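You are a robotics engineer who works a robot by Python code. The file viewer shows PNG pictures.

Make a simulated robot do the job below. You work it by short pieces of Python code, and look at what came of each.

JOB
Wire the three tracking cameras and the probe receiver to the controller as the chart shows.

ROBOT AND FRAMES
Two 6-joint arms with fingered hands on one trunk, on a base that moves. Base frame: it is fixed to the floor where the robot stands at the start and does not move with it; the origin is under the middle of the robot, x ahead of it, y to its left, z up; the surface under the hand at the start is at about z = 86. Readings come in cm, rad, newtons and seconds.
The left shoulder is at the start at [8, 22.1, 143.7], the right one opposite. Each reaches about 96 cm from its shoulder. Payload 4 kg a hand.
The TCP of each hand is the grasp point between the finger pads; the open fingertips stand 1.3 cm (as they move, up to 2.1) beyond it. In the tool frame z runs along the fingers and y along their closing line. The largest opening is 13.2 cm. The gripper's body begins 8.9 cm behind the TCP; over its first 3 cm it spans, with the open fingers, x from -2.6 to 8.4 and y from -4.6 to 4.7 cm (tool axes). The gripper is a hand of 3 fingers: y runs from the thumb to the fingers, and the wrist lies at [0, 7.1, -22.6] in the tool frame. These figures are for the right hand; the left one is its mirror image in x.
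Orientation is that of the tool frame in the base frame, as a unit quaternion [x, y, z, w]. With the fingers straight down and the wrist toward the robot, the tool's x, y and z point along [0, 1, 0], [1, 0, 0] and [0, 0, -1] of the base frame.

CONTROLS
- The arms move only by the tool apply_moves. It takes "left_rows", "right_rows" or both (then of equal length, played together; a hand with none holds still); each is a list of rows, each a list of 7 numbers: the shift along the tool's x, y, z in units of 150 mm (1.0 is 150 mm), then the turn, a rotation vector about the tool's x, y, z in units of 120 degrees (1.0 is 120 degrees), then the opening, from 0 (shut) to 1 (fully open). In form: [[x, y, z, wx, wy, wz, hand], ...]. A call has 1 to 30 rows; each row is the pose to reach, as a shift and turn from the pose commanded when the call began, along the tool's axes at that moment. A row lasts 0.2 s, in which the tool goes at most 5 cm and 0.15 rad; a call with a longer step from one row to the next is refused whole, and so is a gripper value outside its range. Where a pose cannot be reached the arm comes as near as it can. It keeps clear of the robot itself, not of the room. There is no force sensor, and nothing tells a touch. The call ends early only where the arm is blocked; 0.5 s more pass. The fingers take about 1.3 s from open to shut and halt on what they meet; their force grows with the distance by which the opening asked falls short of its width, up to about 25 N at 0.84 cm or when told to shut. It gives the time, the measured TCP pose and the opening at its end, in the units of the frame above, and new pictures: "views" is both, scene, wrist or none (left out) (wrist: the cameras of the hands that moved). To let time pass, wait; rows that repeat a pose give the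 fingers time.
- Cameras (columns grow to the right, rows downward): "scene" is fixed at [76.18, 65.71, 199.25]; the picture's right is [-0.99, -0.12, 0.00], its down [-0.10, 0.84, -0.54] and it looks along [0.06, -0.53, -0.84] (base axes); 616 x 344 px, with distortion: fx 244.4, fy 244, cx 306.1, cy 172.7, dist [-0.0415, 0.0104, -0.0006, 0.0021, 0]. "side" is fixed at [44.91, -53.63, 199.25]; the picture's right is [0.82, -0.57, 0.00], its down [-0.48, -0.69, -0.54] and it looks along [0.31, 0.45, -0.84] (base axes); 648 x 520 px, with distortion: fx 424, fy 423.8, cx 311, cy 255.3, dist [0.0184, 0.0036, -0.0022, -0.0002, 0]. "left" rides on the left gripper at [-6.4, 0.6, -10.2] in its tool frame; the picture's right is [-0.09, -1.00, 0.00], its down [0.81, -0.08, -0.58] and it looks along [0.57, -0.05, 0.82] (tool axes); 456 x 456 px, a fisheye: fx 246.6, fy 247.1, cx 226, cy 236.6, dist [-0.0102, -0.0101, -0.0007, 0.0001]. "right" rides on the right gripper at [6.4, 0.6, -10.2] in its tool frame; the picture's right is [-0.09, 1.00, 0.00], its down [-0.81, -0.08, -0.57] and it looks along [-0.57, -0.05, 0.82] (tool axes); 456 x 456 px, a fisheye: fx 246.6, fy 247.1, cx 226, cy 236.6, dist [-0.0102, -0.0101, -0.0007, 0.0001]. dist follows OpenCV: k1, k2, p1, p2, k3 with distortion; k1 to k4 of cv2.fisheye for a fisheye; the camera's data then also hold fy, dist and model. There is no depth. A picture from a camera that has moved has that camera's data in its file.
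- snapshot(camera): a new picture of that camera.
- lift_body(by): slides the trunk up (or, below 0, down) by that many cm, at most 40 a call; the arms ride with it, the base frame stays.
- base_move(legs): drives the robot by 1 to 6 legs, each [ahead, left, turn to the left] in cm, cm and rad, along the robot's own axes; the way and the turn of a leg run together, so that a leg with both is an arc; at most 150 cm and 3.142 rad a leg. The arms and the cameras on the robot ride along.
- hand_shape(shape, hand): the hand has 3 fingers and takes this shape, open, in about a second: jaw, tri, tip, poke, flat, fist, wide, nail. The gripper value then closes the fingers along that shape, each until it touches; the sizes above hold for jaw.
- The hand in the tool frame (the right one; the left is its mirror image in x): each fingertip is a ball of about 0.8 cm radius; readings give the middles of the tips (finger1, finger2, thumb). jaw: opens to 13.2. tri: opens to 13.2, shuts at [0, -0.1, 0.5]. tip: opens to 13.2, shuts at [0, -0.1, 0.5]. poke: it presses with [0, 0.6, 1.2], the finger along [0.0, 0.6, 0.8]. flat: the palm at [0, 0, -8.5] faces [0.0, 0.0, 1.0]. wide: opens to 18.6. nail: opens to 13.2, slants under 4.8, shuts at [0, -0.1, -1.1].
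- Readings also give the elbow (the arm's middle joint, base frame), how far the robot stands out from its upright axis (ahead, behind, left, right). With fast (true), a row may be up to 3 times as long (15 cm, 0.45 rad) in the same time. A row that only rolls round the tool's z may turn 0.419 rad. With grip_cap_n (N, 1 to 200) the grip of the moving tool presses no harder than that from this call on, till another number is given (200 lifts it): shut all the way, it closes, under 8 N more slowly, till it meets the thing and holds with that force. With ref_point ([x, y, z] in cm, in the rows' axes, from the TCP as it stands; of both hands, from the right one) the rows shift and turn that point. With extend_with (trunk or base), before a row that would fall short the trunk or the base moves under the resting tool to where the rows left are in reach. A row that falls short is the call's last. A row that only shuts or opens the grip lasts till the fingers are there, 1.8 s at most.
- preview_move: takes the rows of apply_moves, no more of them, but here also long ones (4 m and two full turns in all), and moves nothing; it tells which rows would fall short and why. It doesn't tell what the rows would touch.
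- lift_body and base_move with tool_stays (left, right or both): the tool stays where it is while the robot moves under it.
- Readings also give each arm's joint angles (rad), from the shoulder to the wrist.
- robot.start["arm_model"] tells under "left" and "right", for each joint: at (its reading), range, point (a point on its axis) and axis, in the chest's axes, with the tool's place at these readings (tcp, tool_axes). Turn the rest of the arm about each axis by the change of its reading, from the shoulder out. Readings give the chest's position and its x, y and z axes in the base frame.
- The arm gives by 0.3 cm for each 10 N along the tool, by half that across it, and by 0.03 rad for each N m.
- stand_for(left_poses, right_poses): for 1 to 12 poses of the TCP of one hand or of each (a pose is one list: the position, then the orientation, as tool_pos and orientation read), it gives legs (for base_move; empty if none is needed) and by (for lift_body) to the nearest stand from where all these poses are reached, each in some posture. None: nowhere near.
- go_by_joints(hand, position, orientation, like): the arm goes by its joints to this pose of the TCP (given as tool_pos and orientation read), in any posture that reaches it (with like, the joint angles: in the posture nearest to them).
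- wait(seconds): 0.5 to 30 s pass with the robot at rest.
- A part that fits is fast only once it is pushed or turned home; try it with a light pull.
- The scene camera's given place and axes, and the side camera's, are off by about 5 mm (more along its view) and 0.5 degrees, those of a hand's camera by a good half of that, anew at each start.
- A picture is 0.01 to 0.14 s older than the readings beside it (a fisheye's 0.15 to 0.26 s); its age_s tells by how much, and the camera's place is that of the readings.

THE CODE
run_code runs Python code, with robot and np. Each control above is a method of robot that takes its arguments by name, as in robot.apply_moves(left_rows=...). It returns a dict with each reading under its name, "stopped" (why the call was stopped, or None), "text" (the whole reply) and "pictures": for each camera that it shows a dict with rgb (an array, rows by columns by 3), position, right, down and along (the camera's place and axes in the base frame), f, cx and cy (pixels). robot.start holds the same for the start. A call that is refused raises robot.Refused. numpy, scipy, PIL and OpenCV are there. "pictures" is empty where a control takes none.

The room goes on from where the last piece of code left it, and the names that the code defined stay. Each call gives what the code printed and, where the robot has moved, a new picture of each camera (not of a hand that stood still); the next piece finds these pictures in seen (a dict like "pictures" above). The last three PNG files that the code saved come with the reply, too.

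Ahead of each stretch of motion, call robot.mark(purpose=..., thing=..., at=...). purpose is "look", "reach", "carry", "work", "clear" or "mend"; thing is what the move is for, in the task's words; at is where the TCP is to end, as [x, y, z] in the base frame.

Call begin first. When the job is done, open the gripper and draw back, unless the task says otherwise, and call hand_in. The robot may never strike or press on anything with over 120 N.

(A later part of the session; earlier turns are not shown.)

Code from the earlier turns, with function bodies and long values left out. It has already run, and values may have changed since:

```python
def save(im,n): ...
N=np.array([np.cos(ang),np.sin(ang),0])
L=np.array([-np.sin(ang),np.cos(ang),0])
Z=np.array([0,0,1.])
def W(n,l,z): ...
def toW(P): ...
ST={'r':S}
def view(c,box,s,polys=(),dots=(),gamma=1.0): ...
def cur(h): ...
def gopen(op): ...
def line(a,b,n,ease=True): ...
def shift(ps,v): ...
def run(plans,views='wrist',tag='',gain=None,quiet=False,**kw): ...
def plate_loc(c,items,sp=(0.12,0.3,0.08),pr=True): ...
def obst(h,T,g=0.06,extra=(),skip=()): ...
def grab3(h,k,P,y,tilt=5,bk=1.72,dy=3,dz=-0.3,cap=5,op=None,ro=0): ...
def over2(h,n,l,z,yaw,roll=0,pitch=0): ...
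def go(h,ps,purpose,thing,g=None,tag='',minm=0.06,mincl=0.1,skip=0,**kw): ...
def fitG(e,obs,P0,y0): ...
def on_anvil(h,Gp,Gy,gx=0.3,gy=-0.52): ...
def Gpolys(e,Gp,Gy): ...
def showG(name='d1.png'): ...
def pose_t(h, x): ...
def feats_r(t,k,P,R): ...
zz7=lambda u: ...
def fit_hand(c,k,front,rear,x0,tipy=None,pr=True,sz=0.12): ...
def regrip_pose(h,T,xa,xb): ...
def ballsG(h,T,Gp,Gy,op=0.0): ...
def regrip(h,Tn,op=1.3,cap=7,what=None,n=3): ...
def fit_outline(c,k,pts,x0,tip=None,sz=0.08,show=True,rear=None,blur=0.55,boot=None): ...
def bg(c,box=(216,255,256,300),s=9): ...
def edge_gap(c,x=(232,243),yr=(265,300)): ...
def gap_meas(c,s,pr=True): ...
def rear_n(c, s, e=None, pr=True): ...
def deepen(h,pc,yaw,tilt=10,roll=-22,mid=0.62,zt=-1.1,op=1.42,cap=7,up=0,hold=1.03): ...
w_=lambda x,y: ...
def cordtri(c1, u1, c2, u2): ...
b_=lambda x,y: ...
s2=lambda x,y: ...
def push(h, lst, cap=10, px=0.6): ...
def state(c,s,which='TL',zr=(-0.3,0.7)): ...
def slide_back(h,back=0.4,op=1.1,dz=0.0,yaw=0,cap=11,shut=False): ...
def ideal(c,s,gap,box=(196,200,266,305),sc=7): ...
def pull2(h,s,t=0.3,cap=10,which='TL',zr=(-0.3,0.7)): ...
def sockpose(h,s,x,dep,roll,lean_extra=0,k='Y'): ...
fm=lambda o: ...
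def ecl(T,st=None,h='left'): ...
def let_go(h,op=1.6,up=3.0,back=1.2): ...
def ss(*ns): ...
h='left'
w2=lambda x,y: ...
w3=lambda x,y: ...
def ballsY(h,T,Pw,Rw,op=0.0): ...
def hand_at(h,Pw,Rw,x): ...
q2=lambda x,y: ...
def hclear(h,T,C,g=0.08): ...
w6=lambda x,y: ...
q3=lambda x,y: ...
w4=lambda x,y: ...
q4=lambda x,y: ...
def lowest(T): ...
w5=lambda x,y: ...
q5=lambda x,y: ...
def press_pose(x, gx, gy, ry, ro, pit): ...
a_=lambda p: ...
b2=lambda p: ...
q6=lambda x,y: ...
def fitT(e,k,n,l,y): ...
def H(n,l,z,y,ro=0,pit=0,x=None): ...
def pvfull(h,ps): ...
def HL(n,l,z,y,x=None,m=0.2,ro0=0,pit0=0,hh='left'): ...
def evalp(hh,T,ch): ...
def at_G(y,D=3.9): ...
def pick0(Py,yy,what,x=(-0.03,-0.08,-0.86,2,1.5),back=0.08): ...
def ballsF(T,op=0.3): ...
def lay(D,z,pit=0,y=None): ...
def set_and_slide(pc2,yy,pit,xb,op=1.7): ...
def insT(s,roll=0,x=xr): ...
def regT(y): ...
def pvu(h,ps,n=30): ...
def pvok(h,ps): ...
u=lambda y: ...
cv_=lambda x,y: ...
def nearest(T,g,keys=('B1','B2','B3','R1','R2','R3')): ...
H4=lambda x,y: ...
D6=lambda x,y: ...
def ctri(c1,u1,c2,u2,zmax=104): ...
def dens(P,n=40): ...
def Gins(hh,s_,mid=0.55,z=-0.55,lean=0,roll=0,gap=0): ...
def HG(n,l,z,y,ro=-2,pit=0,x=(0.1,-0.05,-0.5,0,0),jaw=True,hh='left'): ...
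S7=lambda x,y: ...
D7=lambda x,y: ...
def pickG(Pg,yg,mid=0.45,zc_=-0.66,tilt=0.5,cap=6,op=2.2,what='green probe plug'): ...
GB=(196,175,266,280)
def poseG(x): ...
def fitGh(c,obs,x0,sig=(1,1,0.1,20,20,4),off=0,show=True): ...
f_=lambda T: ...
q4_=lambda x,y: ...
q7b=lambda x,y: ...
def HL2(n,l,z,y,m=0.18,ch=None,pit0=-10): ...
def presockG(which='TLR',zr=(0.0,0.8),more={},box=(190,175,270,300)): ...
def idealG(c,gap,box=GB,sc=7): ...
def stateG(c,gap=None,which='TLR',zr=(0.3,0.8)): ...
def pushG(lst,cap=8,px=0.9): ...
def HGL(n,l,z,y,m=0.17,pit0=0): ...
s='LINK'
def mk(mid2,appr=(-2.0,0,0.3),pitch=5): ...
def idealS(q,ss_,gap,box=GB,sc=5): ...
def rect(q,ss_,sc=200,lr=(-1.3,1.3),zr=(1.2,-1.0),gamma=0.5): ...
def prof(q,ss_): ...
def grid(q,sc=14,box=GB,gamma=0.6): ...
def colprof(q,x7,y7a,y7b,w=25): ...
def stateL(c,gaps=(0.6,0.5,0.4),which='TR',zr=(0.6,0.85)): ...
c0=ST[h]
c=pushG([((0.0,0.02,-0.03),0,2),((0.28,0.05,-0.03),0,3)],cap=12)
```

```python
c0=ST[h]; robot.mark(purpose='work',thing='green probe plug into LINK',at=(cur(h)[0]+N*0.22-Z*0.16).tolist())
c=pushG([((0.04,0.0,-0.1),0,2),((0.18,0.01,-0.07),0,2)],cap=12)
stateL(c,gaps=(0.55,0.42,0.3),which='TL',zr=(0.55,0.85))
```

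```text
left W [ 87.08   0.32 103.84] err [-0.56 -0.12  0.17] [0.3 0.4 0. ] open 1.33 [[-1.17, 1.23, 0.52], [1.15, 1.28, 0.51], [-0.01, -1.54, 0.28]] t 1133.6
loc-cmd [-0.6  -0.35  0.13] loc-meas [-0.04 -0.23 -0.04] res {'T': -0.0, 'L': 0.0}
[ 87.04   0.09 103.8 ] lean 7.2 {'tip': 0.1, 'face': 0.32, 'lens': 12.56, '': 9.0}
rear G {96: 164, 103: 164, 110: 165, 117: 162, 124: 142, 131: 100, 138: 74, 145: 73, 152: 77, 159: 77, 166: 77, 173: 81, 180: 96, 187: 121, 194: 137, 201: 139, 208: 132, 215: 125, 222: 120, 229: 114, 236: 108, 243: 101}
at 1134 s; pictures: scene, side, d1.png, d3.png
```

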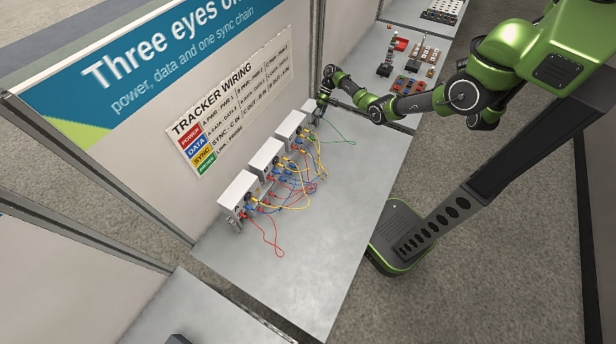

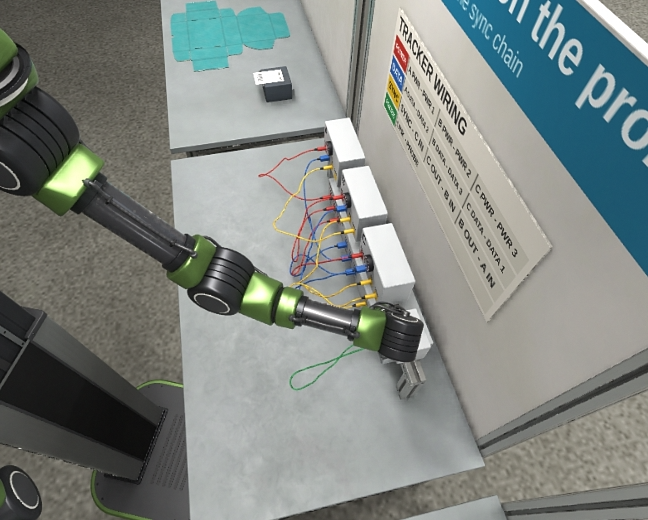

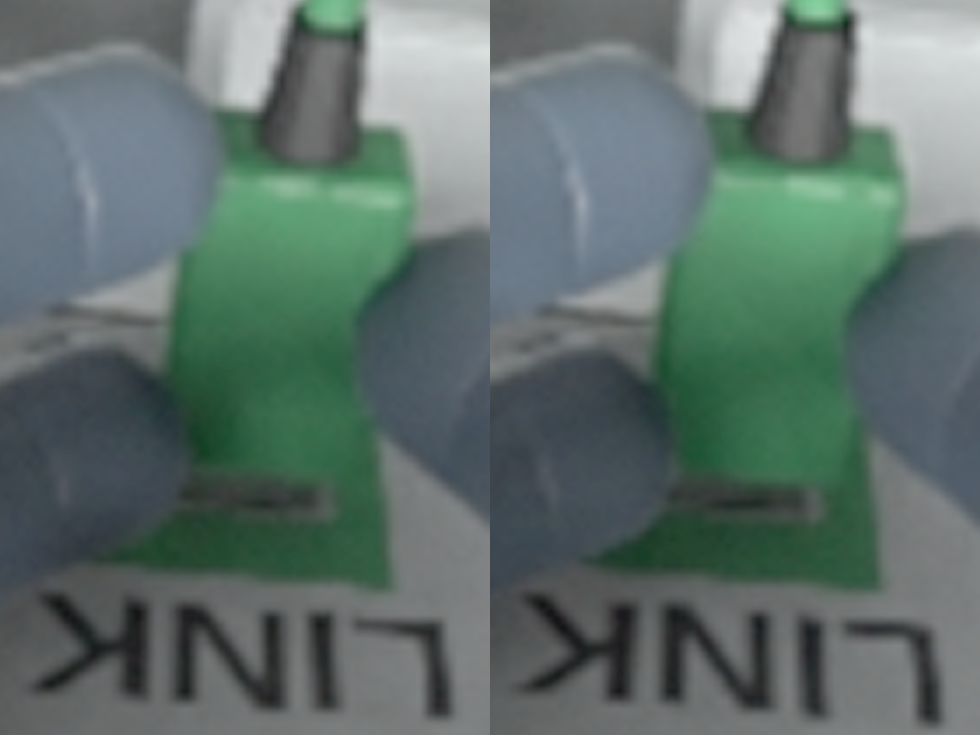

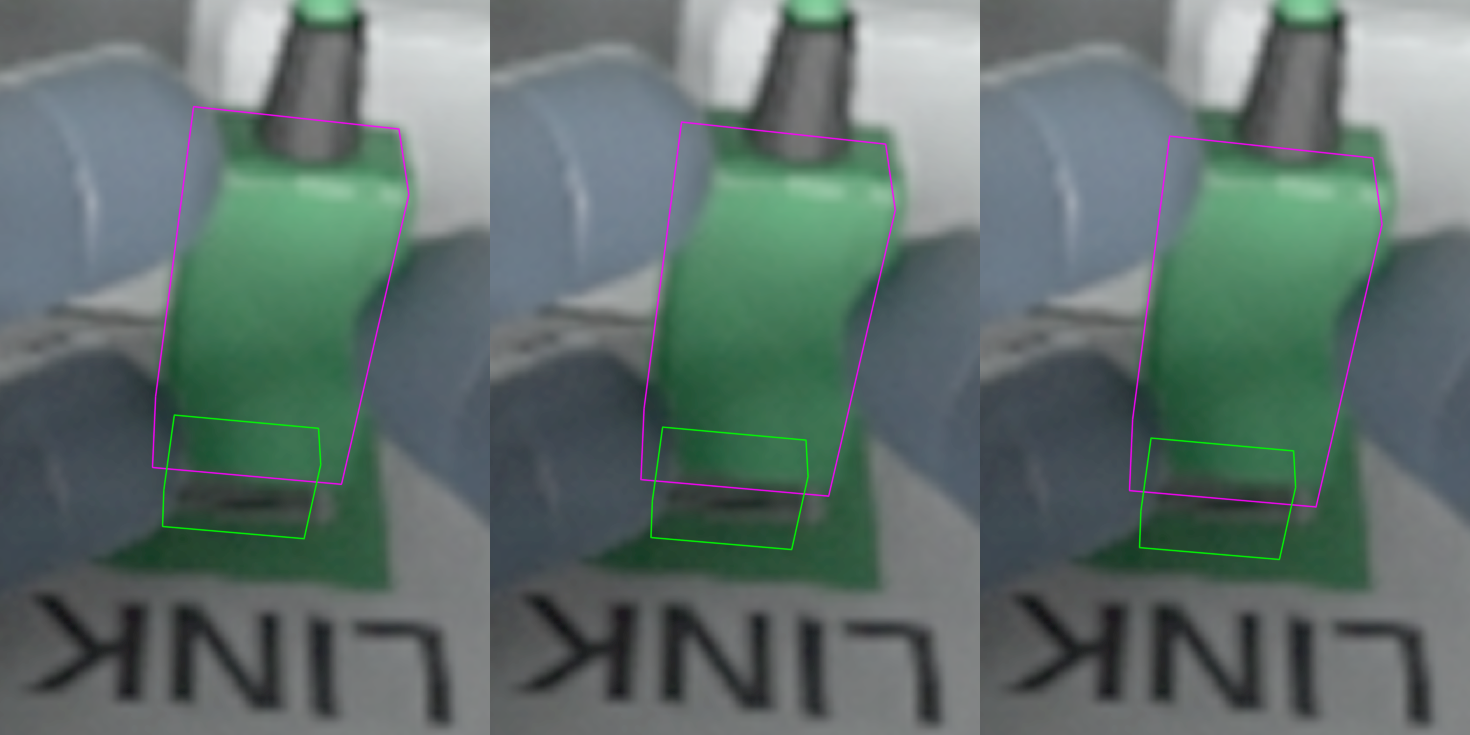

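```python
c0=ST[h]; robot.mark(purpose='work',thing='green probe plug into LINK',at=(cur(h)[0]+N*0.2).tolist())
c=pushG([((0.2,-0.02,0.03),0,3)],cap=12)
stateL(c,gaps=(0.45,0.35,0.25),which='TL',zr=(0.55,0.85))
```

```text
left W [ 87.28   0.26 103.93] err [-0.56 -0.15  0.23] [ 0.3  0.4 -0. ] open 1.36 [[-1.17, 1.23, 0.52], [1.22, 1.23, 0.44], [-0.01, -1.54, 0.28]] t 1134.7
loc-cmd [-0.62 -0.42  0.07] loc-meas [-0.06 -0.27 -0.15] res {'T': 0.01, 'L': 0.0}
[ 87.23  -0.01 103.78] lean 7.2 {'tip': -0.08, 'face': 0.13, 'lens': 12.63, '': 9.0}
rear G {96: 160, 103: 160, 110: 160, 117: 151, 124: 122, 131: 88, 138: 72, 145: 74, 152: 76, 159: 77, 166: 81, 173: 96, 180: 121, 187: 146, 194: 161, 201: 154, 208: 135, 215: 132, 222: 129, 229: 124, 236: 118, 243: 113}
at 1135 s; pictures: scene, side, d1.png, d3.png
```

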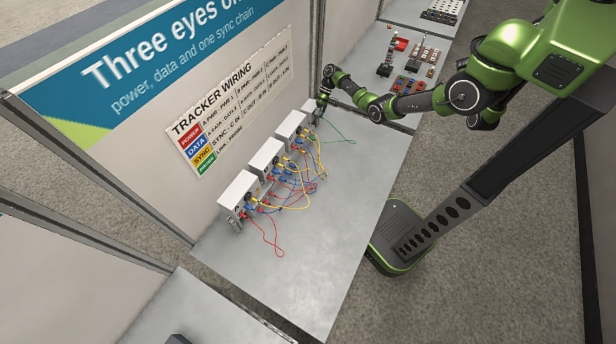

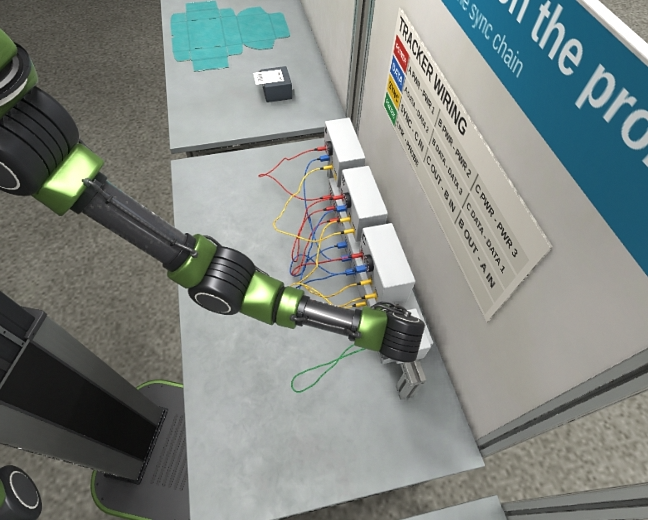

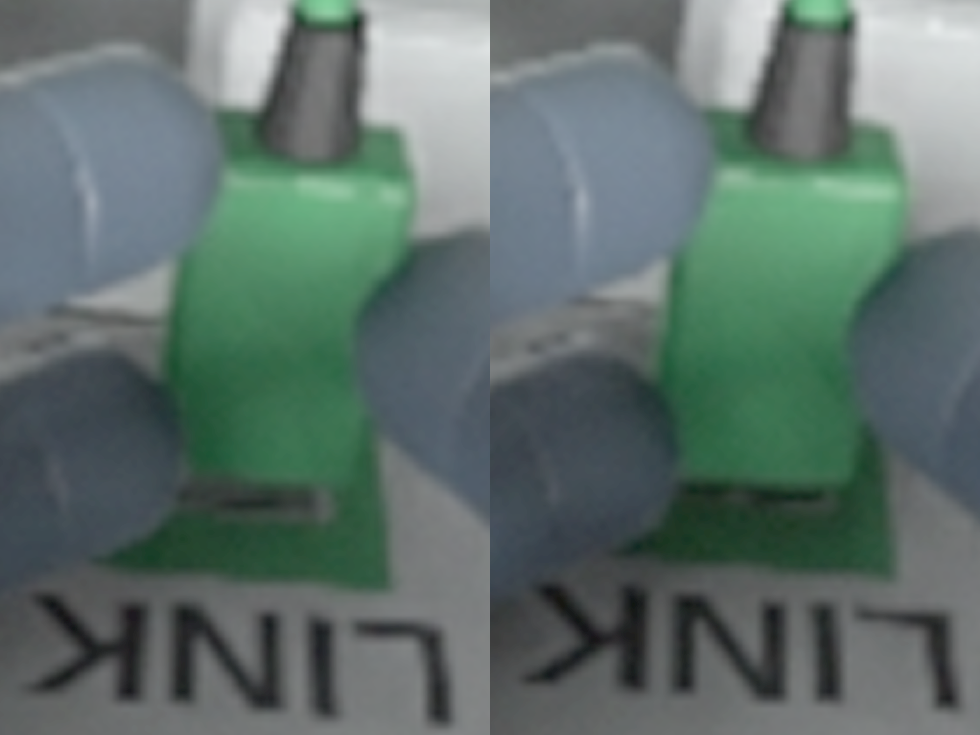

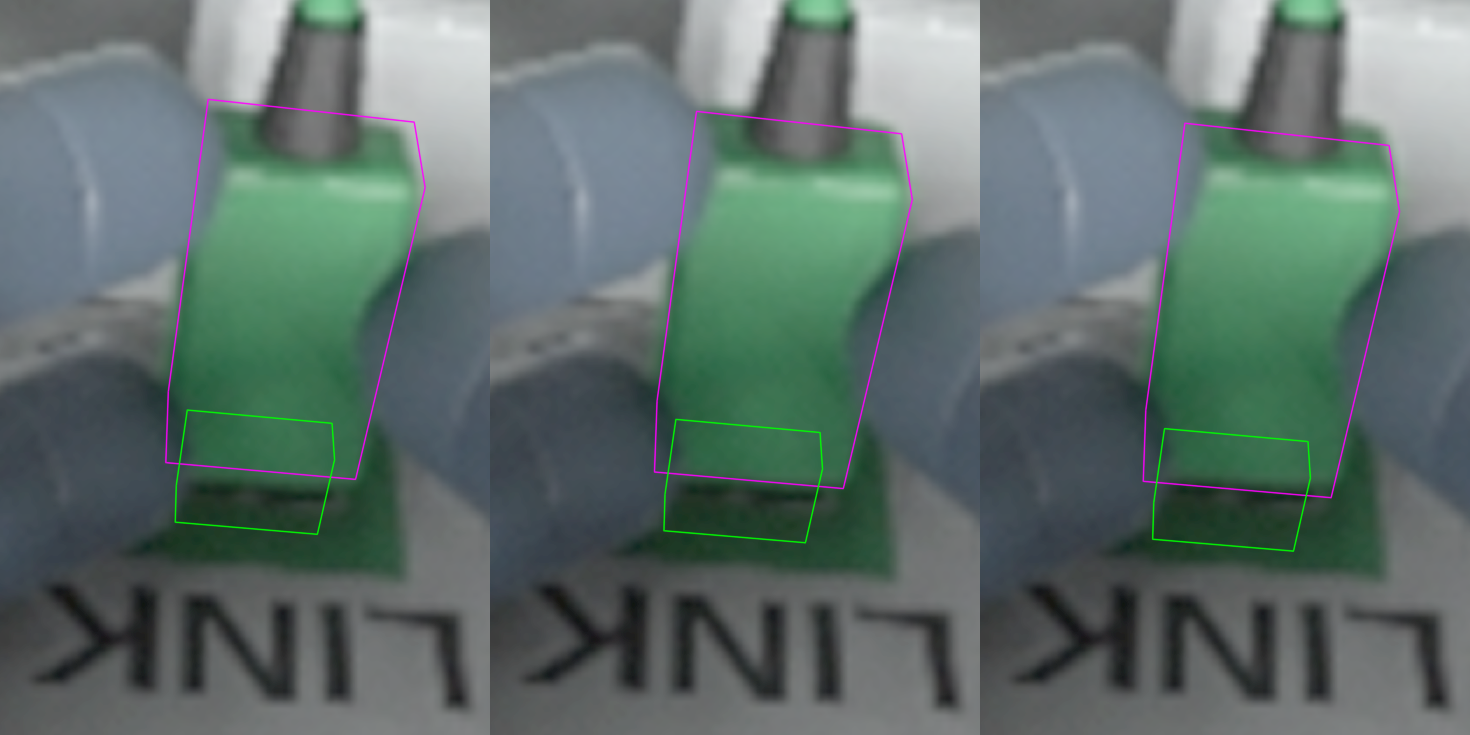

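```python
c0=ST[h]; T0=cur(h); w0=toW(T0[0]); print(w0.round(2))
T1=shift(T0,W(*(np.array([87.30,0.29,103.86])-w0))); T2=shift(T0,W(*(np.array([86.72,0.29,103.72])-w0)))
robot.mark(purpose='reach',thing='green probe plug at LINK, farther back to push it home',at=T2[0].tolist())
run({h:(line(T0,T1,2,False),0)},views='none',gain=0,grip_cap_n=8)
run({h:([T1],gopen(2.15))},views='none',gain=0)
r=run({h:(line(T1,T2,2,False),None)},tag='regrip',gain=0); c=ST[h]
stateL(c,gaps=(0.45,0.35,0.25),which='TLR',zr=(0.55,0.85))
```

```text
[ 87.84   0.41 103.71]
left W [ 87.19   0.14 103.99] err [-0.11 -0.15  0.13] [0.1 0.1 0.2] open 1.22 [[-1.17, 1.23, 0.52], [1.16, 1.18, 0.47], [-0.07, -1.57, 0.42]] t 1135.8
left W [ 87.23   0.18 103.97] err [-0.07 -0.11  0.11] [0.2 0.2 0.1] open 2.13  t 1136.9
left W [ 86.77   0.18 103.9 ] err [ 0.05 -0.11  0.18] [0.2 0.2 0.1] open 2.1  t 1137.8
loc-cmd [-0.   -0.37  0.06] loc-meas [-0.05 -0.26 -0.12] res {'T': 0.0, 'L': 0.01, 'R': 0.0}
[ 86.72  -0.08 103.78] lean 7.4 {'tip': 0.42, 'face': 0.65, 'lens': 12.77, '': 9.0}
rear G {96: 175, 103: 171, 110: 167, 117: 163, 124: 159, 131: 157, 138: 156, 145: 152, 152: 147, 159: 141, 166: 136, 173: 133, 180: 129, 187: 112, 194: 86, 201: 71, 208: 70, 215: 72, 222: 72, 229: 74, 236: 77, 243: 83}
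at 1138 s; pictures: scene, left, side, d1.png, d3.png
```

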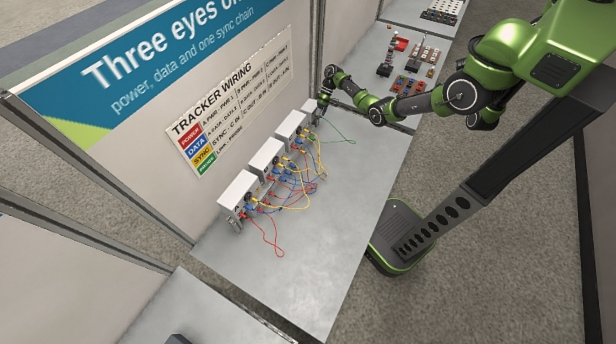

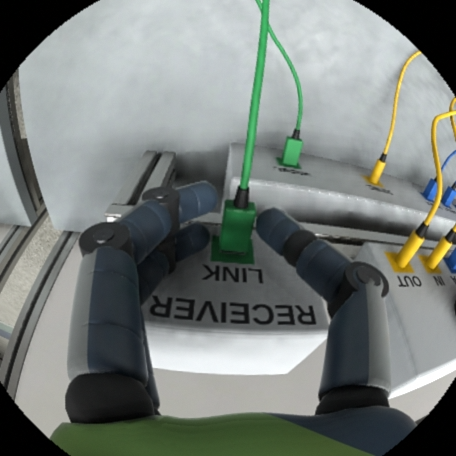

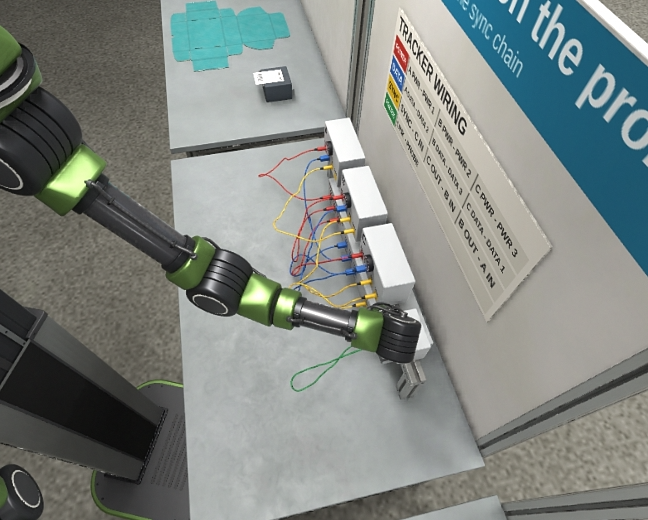

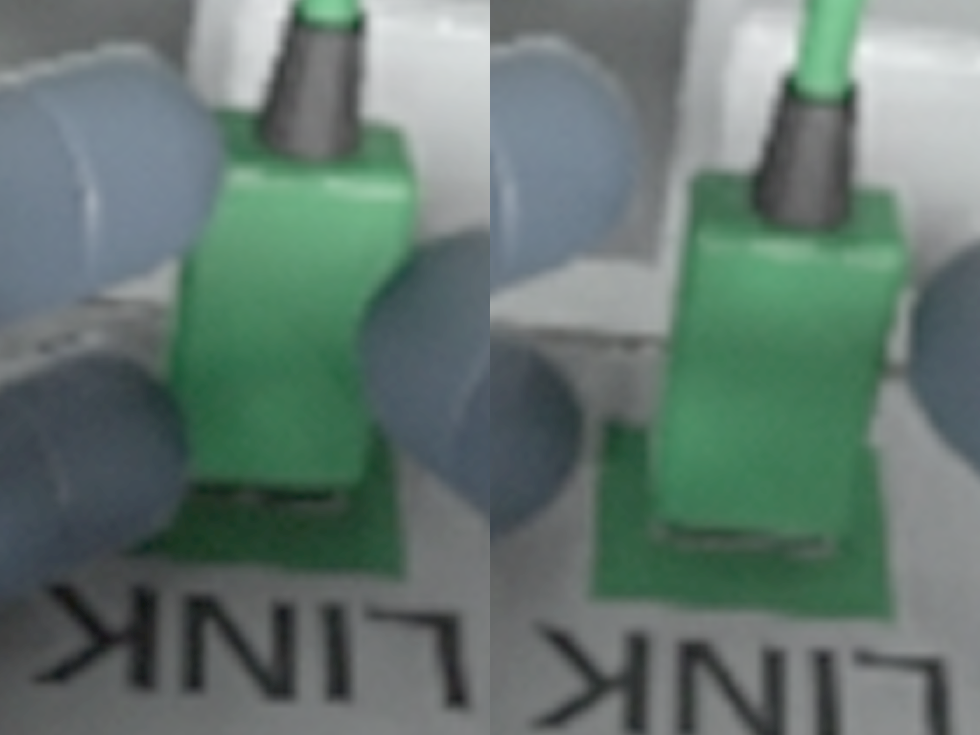

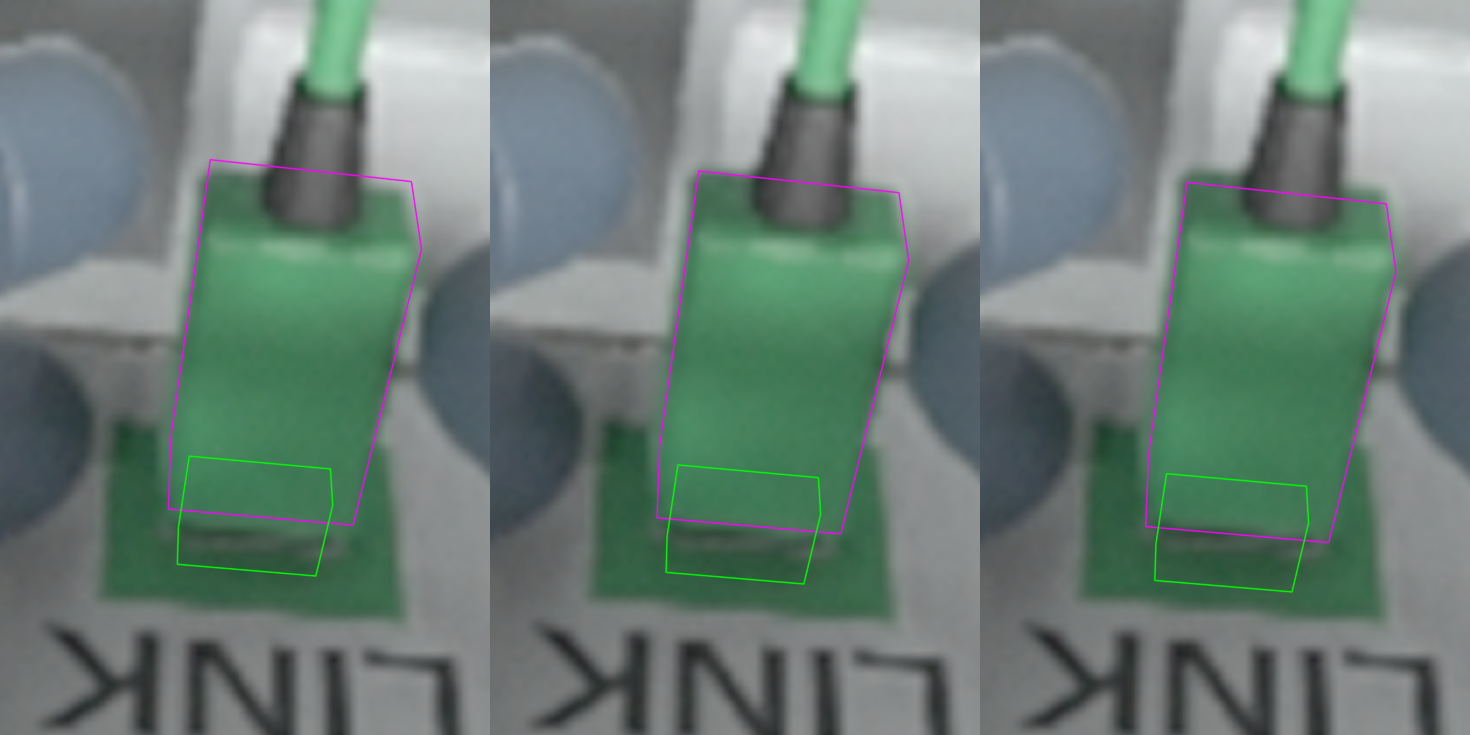

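```python
c0=ST[h]; T0=cur(h); T1=shift(T0,W(-0.03,0.03,-0.27))
robot.mark(purpose='reach',thing='green probe plug at LINK',at=T1[0].tolist())
run({h:([T1],None)},views='none',gain=0)
r=run({h:([T1],0)},tag='grip',gain=0,grip_cap_n=10); c=ST[h]
stateL(c,gaps=(0.45,0.35,0.25),which='TL',zr=(0.55,0.85))
```

```text
left W [ 86.74   0.23 103.44] err [ 0.05 -0.09 -0.01] [0.  0.2 0. ] open 2.16  t 1138.4
left W [ 86.68   0.24 103.52] err [-0.01 -0.08  0.07] [0.1 0.1 0. ] open 1.08 [[-1.17, 1.22, 0.48], [1.18, 1.43, 0.54], [-0.05, -1.44, 0.34]] t 1139.7
loc-cmd [-0.06 -0.33  0.02] loc-meas [-0.05 -0.25 -0.05] res {'T': -0.0, 'L': 0.0}
[ 86.63  -0.01 103.47] lean 7.5 {'tip': 0.51, 'face': 0.74, 'lens': 12.71, '': 9.0}
rear G {96: 168, 103: 167, 110: 164, 117: 161, 124: 161, 131: 160, 138: 158, 145: 156, 152: 153, 159: 151, 166: 147, 173: 142, 180: 136, 187: 129, 194: 123, 201: 118, 208: 113, 215: 108, 222: 104, 229: 97, 236: 92, 243: 88}
at 1140 s; pictures: scene, left, side, d1.png, d3.png
```

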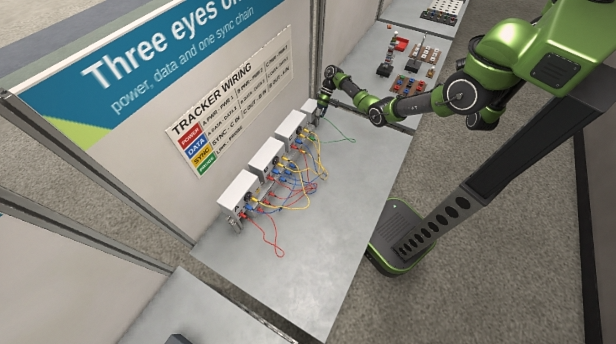

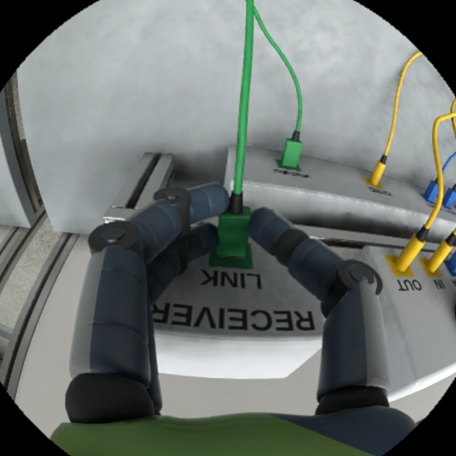

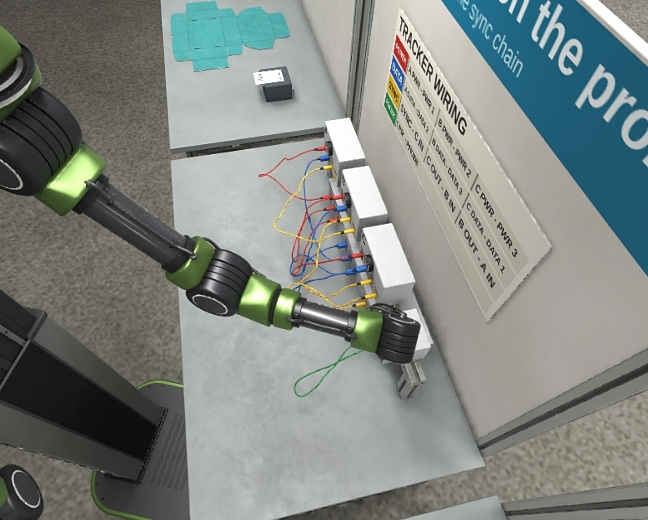

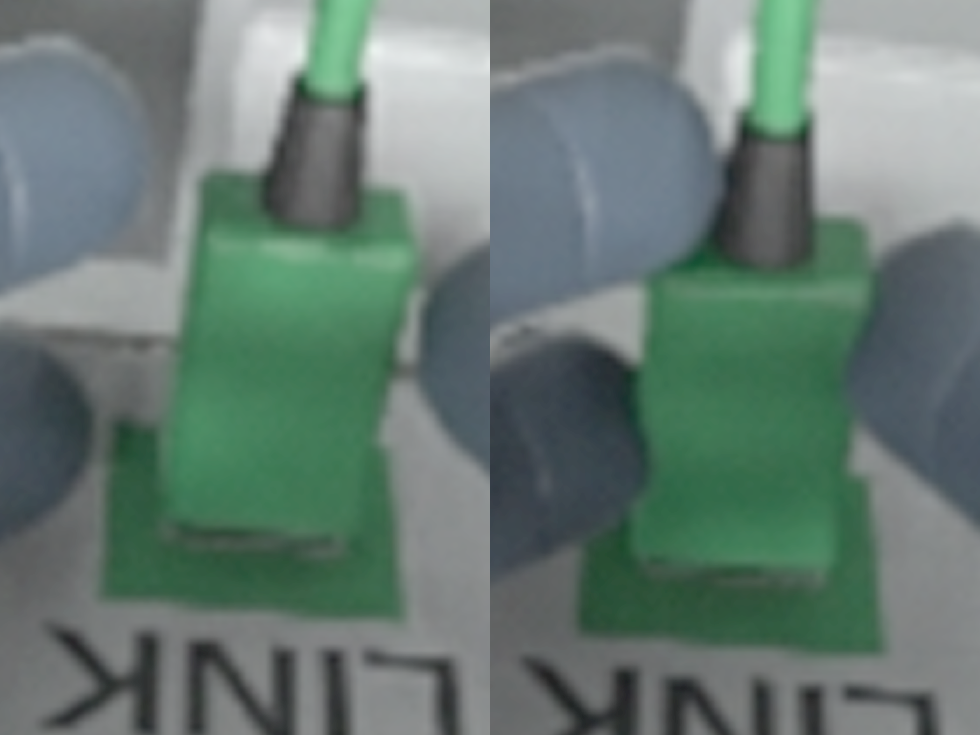

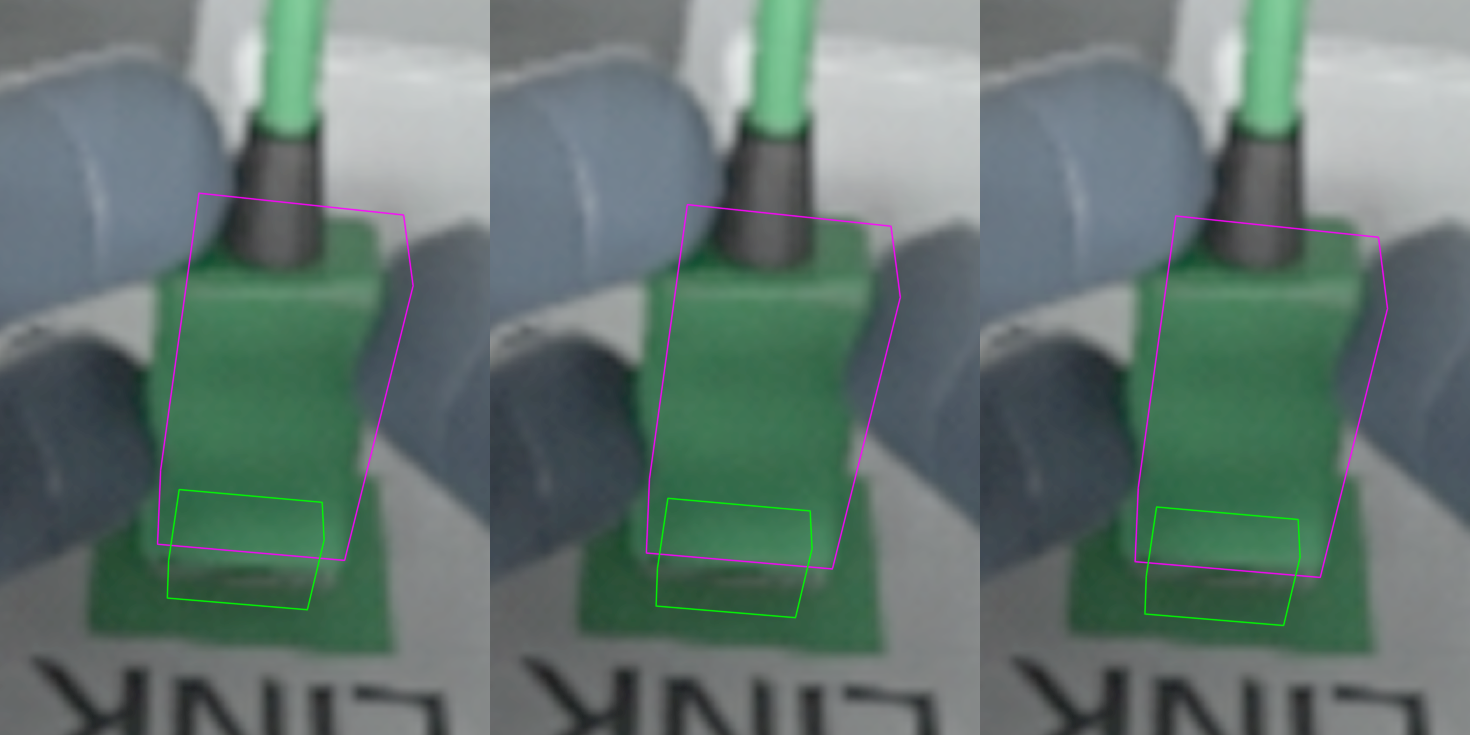

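```python
c0=ST[h]; robot.mark(purpose='work',thing='green probe plug into LINK',at=(cur(h)[0]+W(0.95,0.2,-0.08)).tolist())
c=pushG([((0.2,0.14,0.0),0,2),((0.75,0.06,-0.08),0,4)],cap=11)
stateL(c,gaps=(0.2,0.1,0.0),which='TL',zr=(0.6,0.85)); gap_meas(c,s)
```

```text
left W [ 87.06   0.33 103.49] err [-0.58 -0.19  0.12] [ 0.1  0.5 -0.2] open 1.01 [[-1.17, 1.22, 0.48], [1.21, 1.31, 0.54], [-0.05, -1.44, 0.34]] t 1141.6
loc-cmd [-0.64 -0.48 -0.03] loc-meas [-0.06 -0.29 -0.14] res {'T': 0.01, 'L': 0.0}
[ 87.     0.04 103.34] lean 7.2 {'tip': 0.15, 'face': 0.36, 'lens': 12.6, '': 9.0}
rear G {96: 185, 103: 179, 110: 173, 117: 168, 124: 165, 131: 163, 138: 160, 145: 156, 152: 152, 159: 148, 166: 142, 173: 137, 180: 132, 187: 128, 194: 124, 201: 121, 208: 117, 215: 110, 222: 103, 229: 99, 236: 97, 243: 93}
LINK plate edge 1.00 (1.00) body 0.32 slope 0.98 -> gap 0.06
at 1142 s; pictures: scene, side, d1.png, d3.png
```

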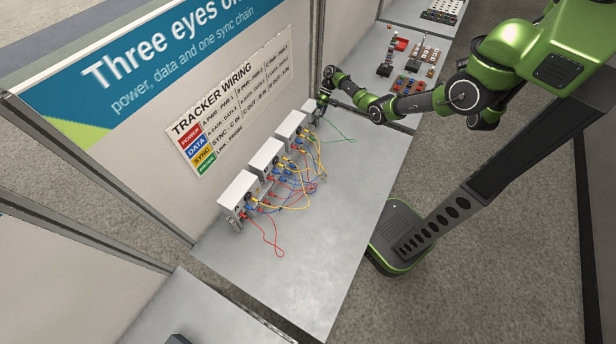

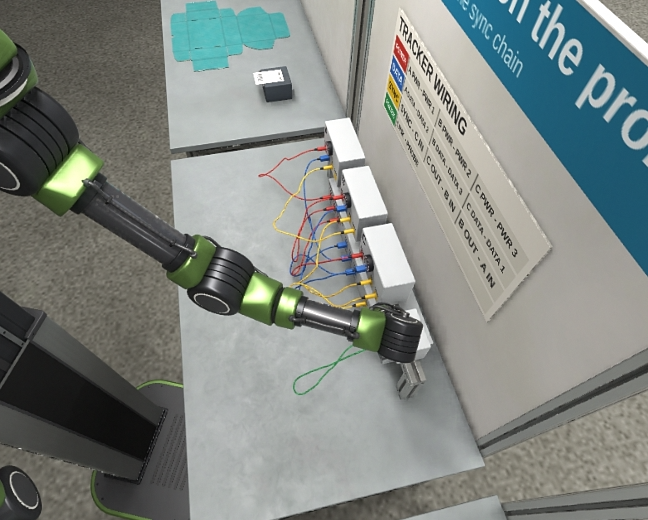

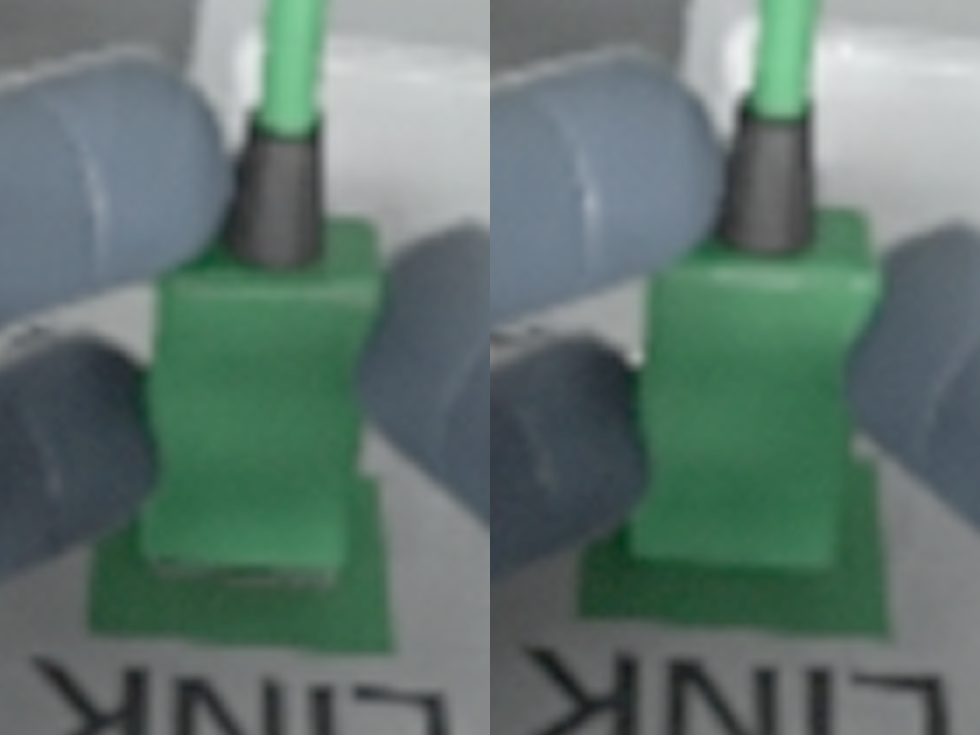

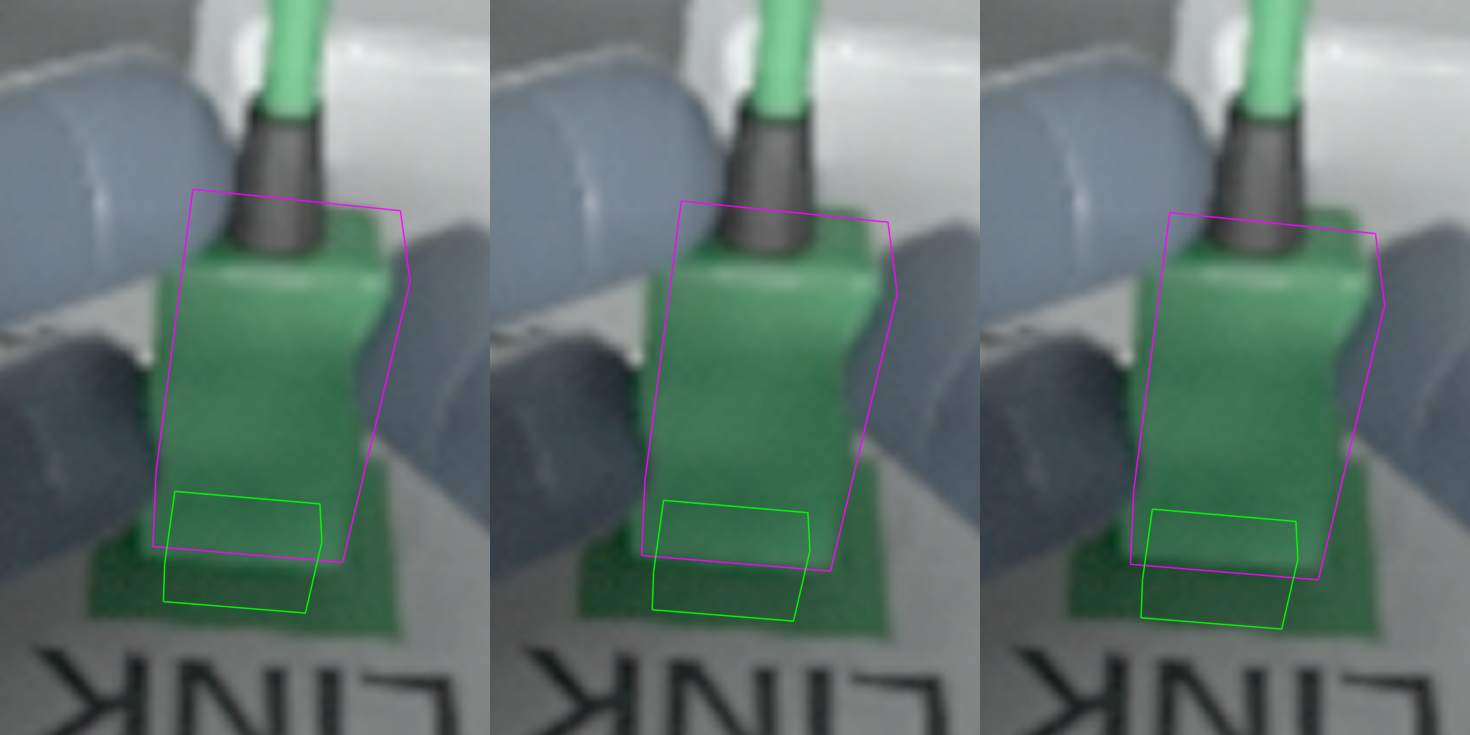

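```python
c0=ST[h]; robot.mark(purpose='work',thing='green probe plug into LINK',at=(cur(h)[0]+W(0.25,0.16,0.1)).tolist())
c=pushG([((0.05,0.14,0.1),0,2),((0.2,0.02,0.0),0,2)],cap=12)
stateL(c,gaps=(0.1,0.0,-0.05),which='TL',zr=(0.6,0.85)); gap_meas(c,s)
```

```text
left W [ 87.09   0.43 103.47] err [-0.8  -0.25  0.  ] [ 0.1  0.7 -0.4] open 1.09 [[-1.17, 1.22, 0.48], [1.24, 1.36, 0.61], [0.03, -1.37, 0.26]] t 1143.0
loc-cmd [-0.85 -0.56 -0.08] loc-meas [-0.05 -0.31 -0.09] res {'T': 0.0, 'L': 0.0}
[ 87.04   0.12 103.39] lean 7.0 {'tip': 0.11, 'face': 0.32, 'lens': 12.51, '': 9.0}
rear G {96: 172, 103: 166, 110: 160, 117: 157, 124: 155, 131: 153, 138: 151, 145: 147, 152: 144, 159: 140, 166: 137, 173: 134, 180: 131, 187: 129, 194: 124, 201: 121, 208: 118, 215: 111, 222: 102, 229: 96, 236: 95, 243: 92}
LINK plate edge 0.99 (1.00) body 0.35 slope 0.99 -> gap 0.02
at 1143 s; pictures: scene, side, d1.png, d3.png
```

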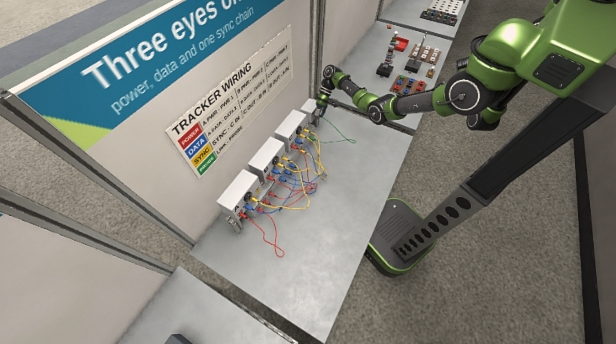

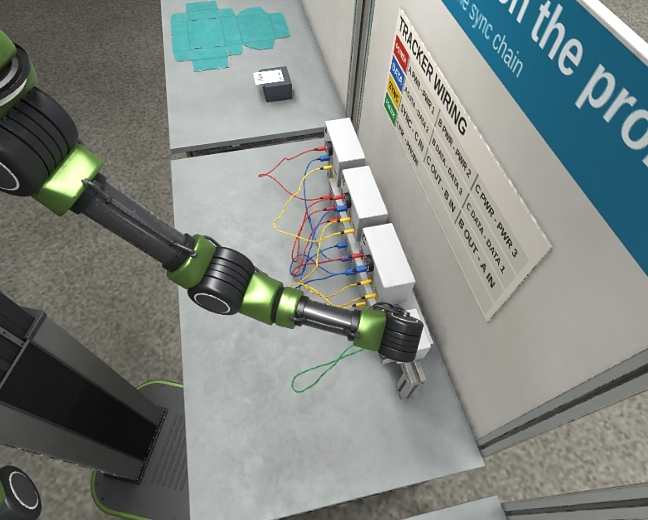

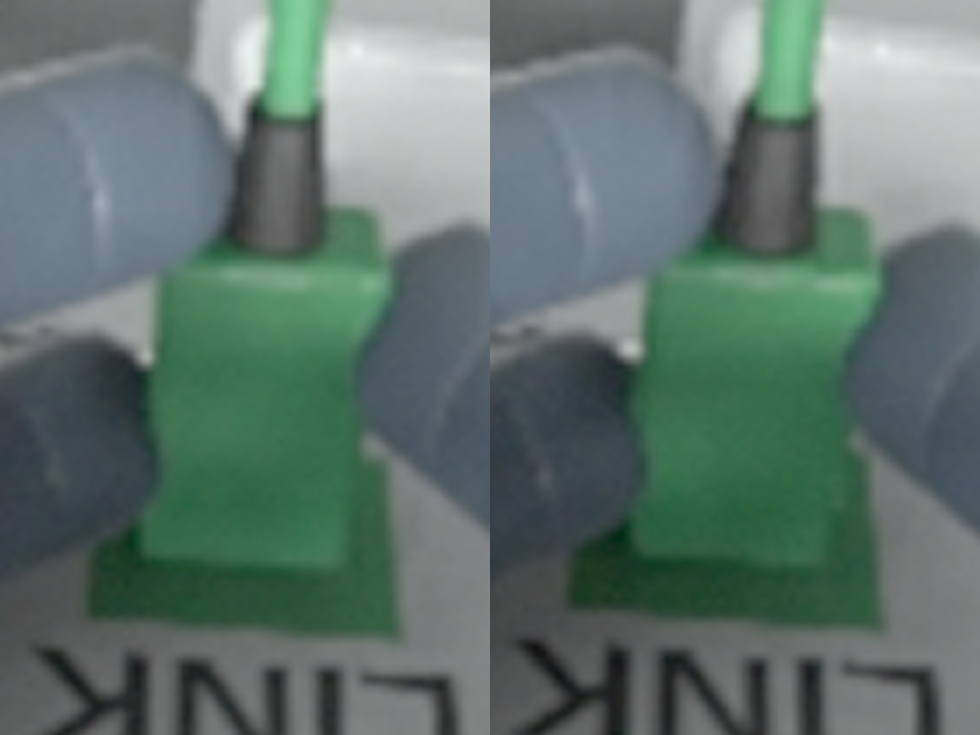

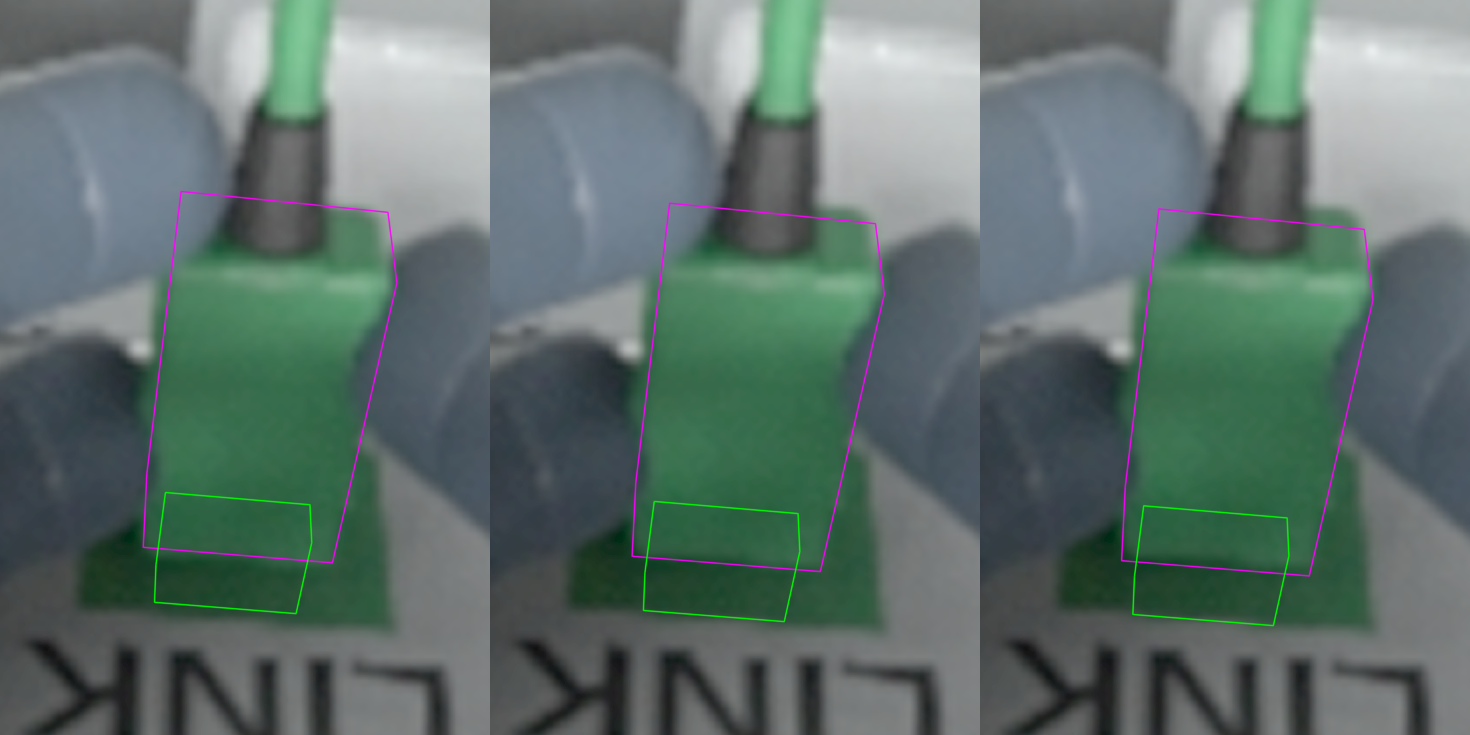

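```python
c0=ST[h]; robot.mark(purpose='work',thing='green probe plug into LINK',at=(cur(h)[0]+W(0.0,0.08,0.2)).tolist())
c=pushG([((0.0,0.08,0.2),0,3)],cap=12)
stateL(c,gaps=(0.1,0.0,-0.05),which='TL',zr=(0.6,0.85)); gap_meas(c,s)
```

```text
left W [ 86.96   0.45 103.64] err [-0.93 -0.31 -0.03] [ 0.2  0.8 -0.5] open 1.09 [[-1.17, 1.22, 0.48], [1.24, 1.36, 0.61], [0.03, -1.37, 0.26]] t 1143.9
loc-cmd [-0.98 -0.65 -0.1 ] loc-meas [-0.05 -0.34 -0.07] res {'T': -0.0, 'L': 0.0}
[ 86.91   0.11 103.57] lean 6.9 {'tip': 0.24, 'face': 0.44, 'lens': 12.53, '': 9.0}
rear G {96: 162, 103: 158, 110: 154, 117: 152, 124: 150, 131: 148, 138: 144, 145: 141, 152: 137, 159: 133, 166: 127, 173: 123, 180: 118, 187: 115, 194: 111, 201: 108, 208: 103, 215: 94, 222: 89, 229: 86, 236: 86, 243: 83}
LINK plate edge 0.98 (1.00) body 0.38 slope 1.00 -> gap -0.01
at 1144 s; pictures: scene, side, d1.png, d3.png
```

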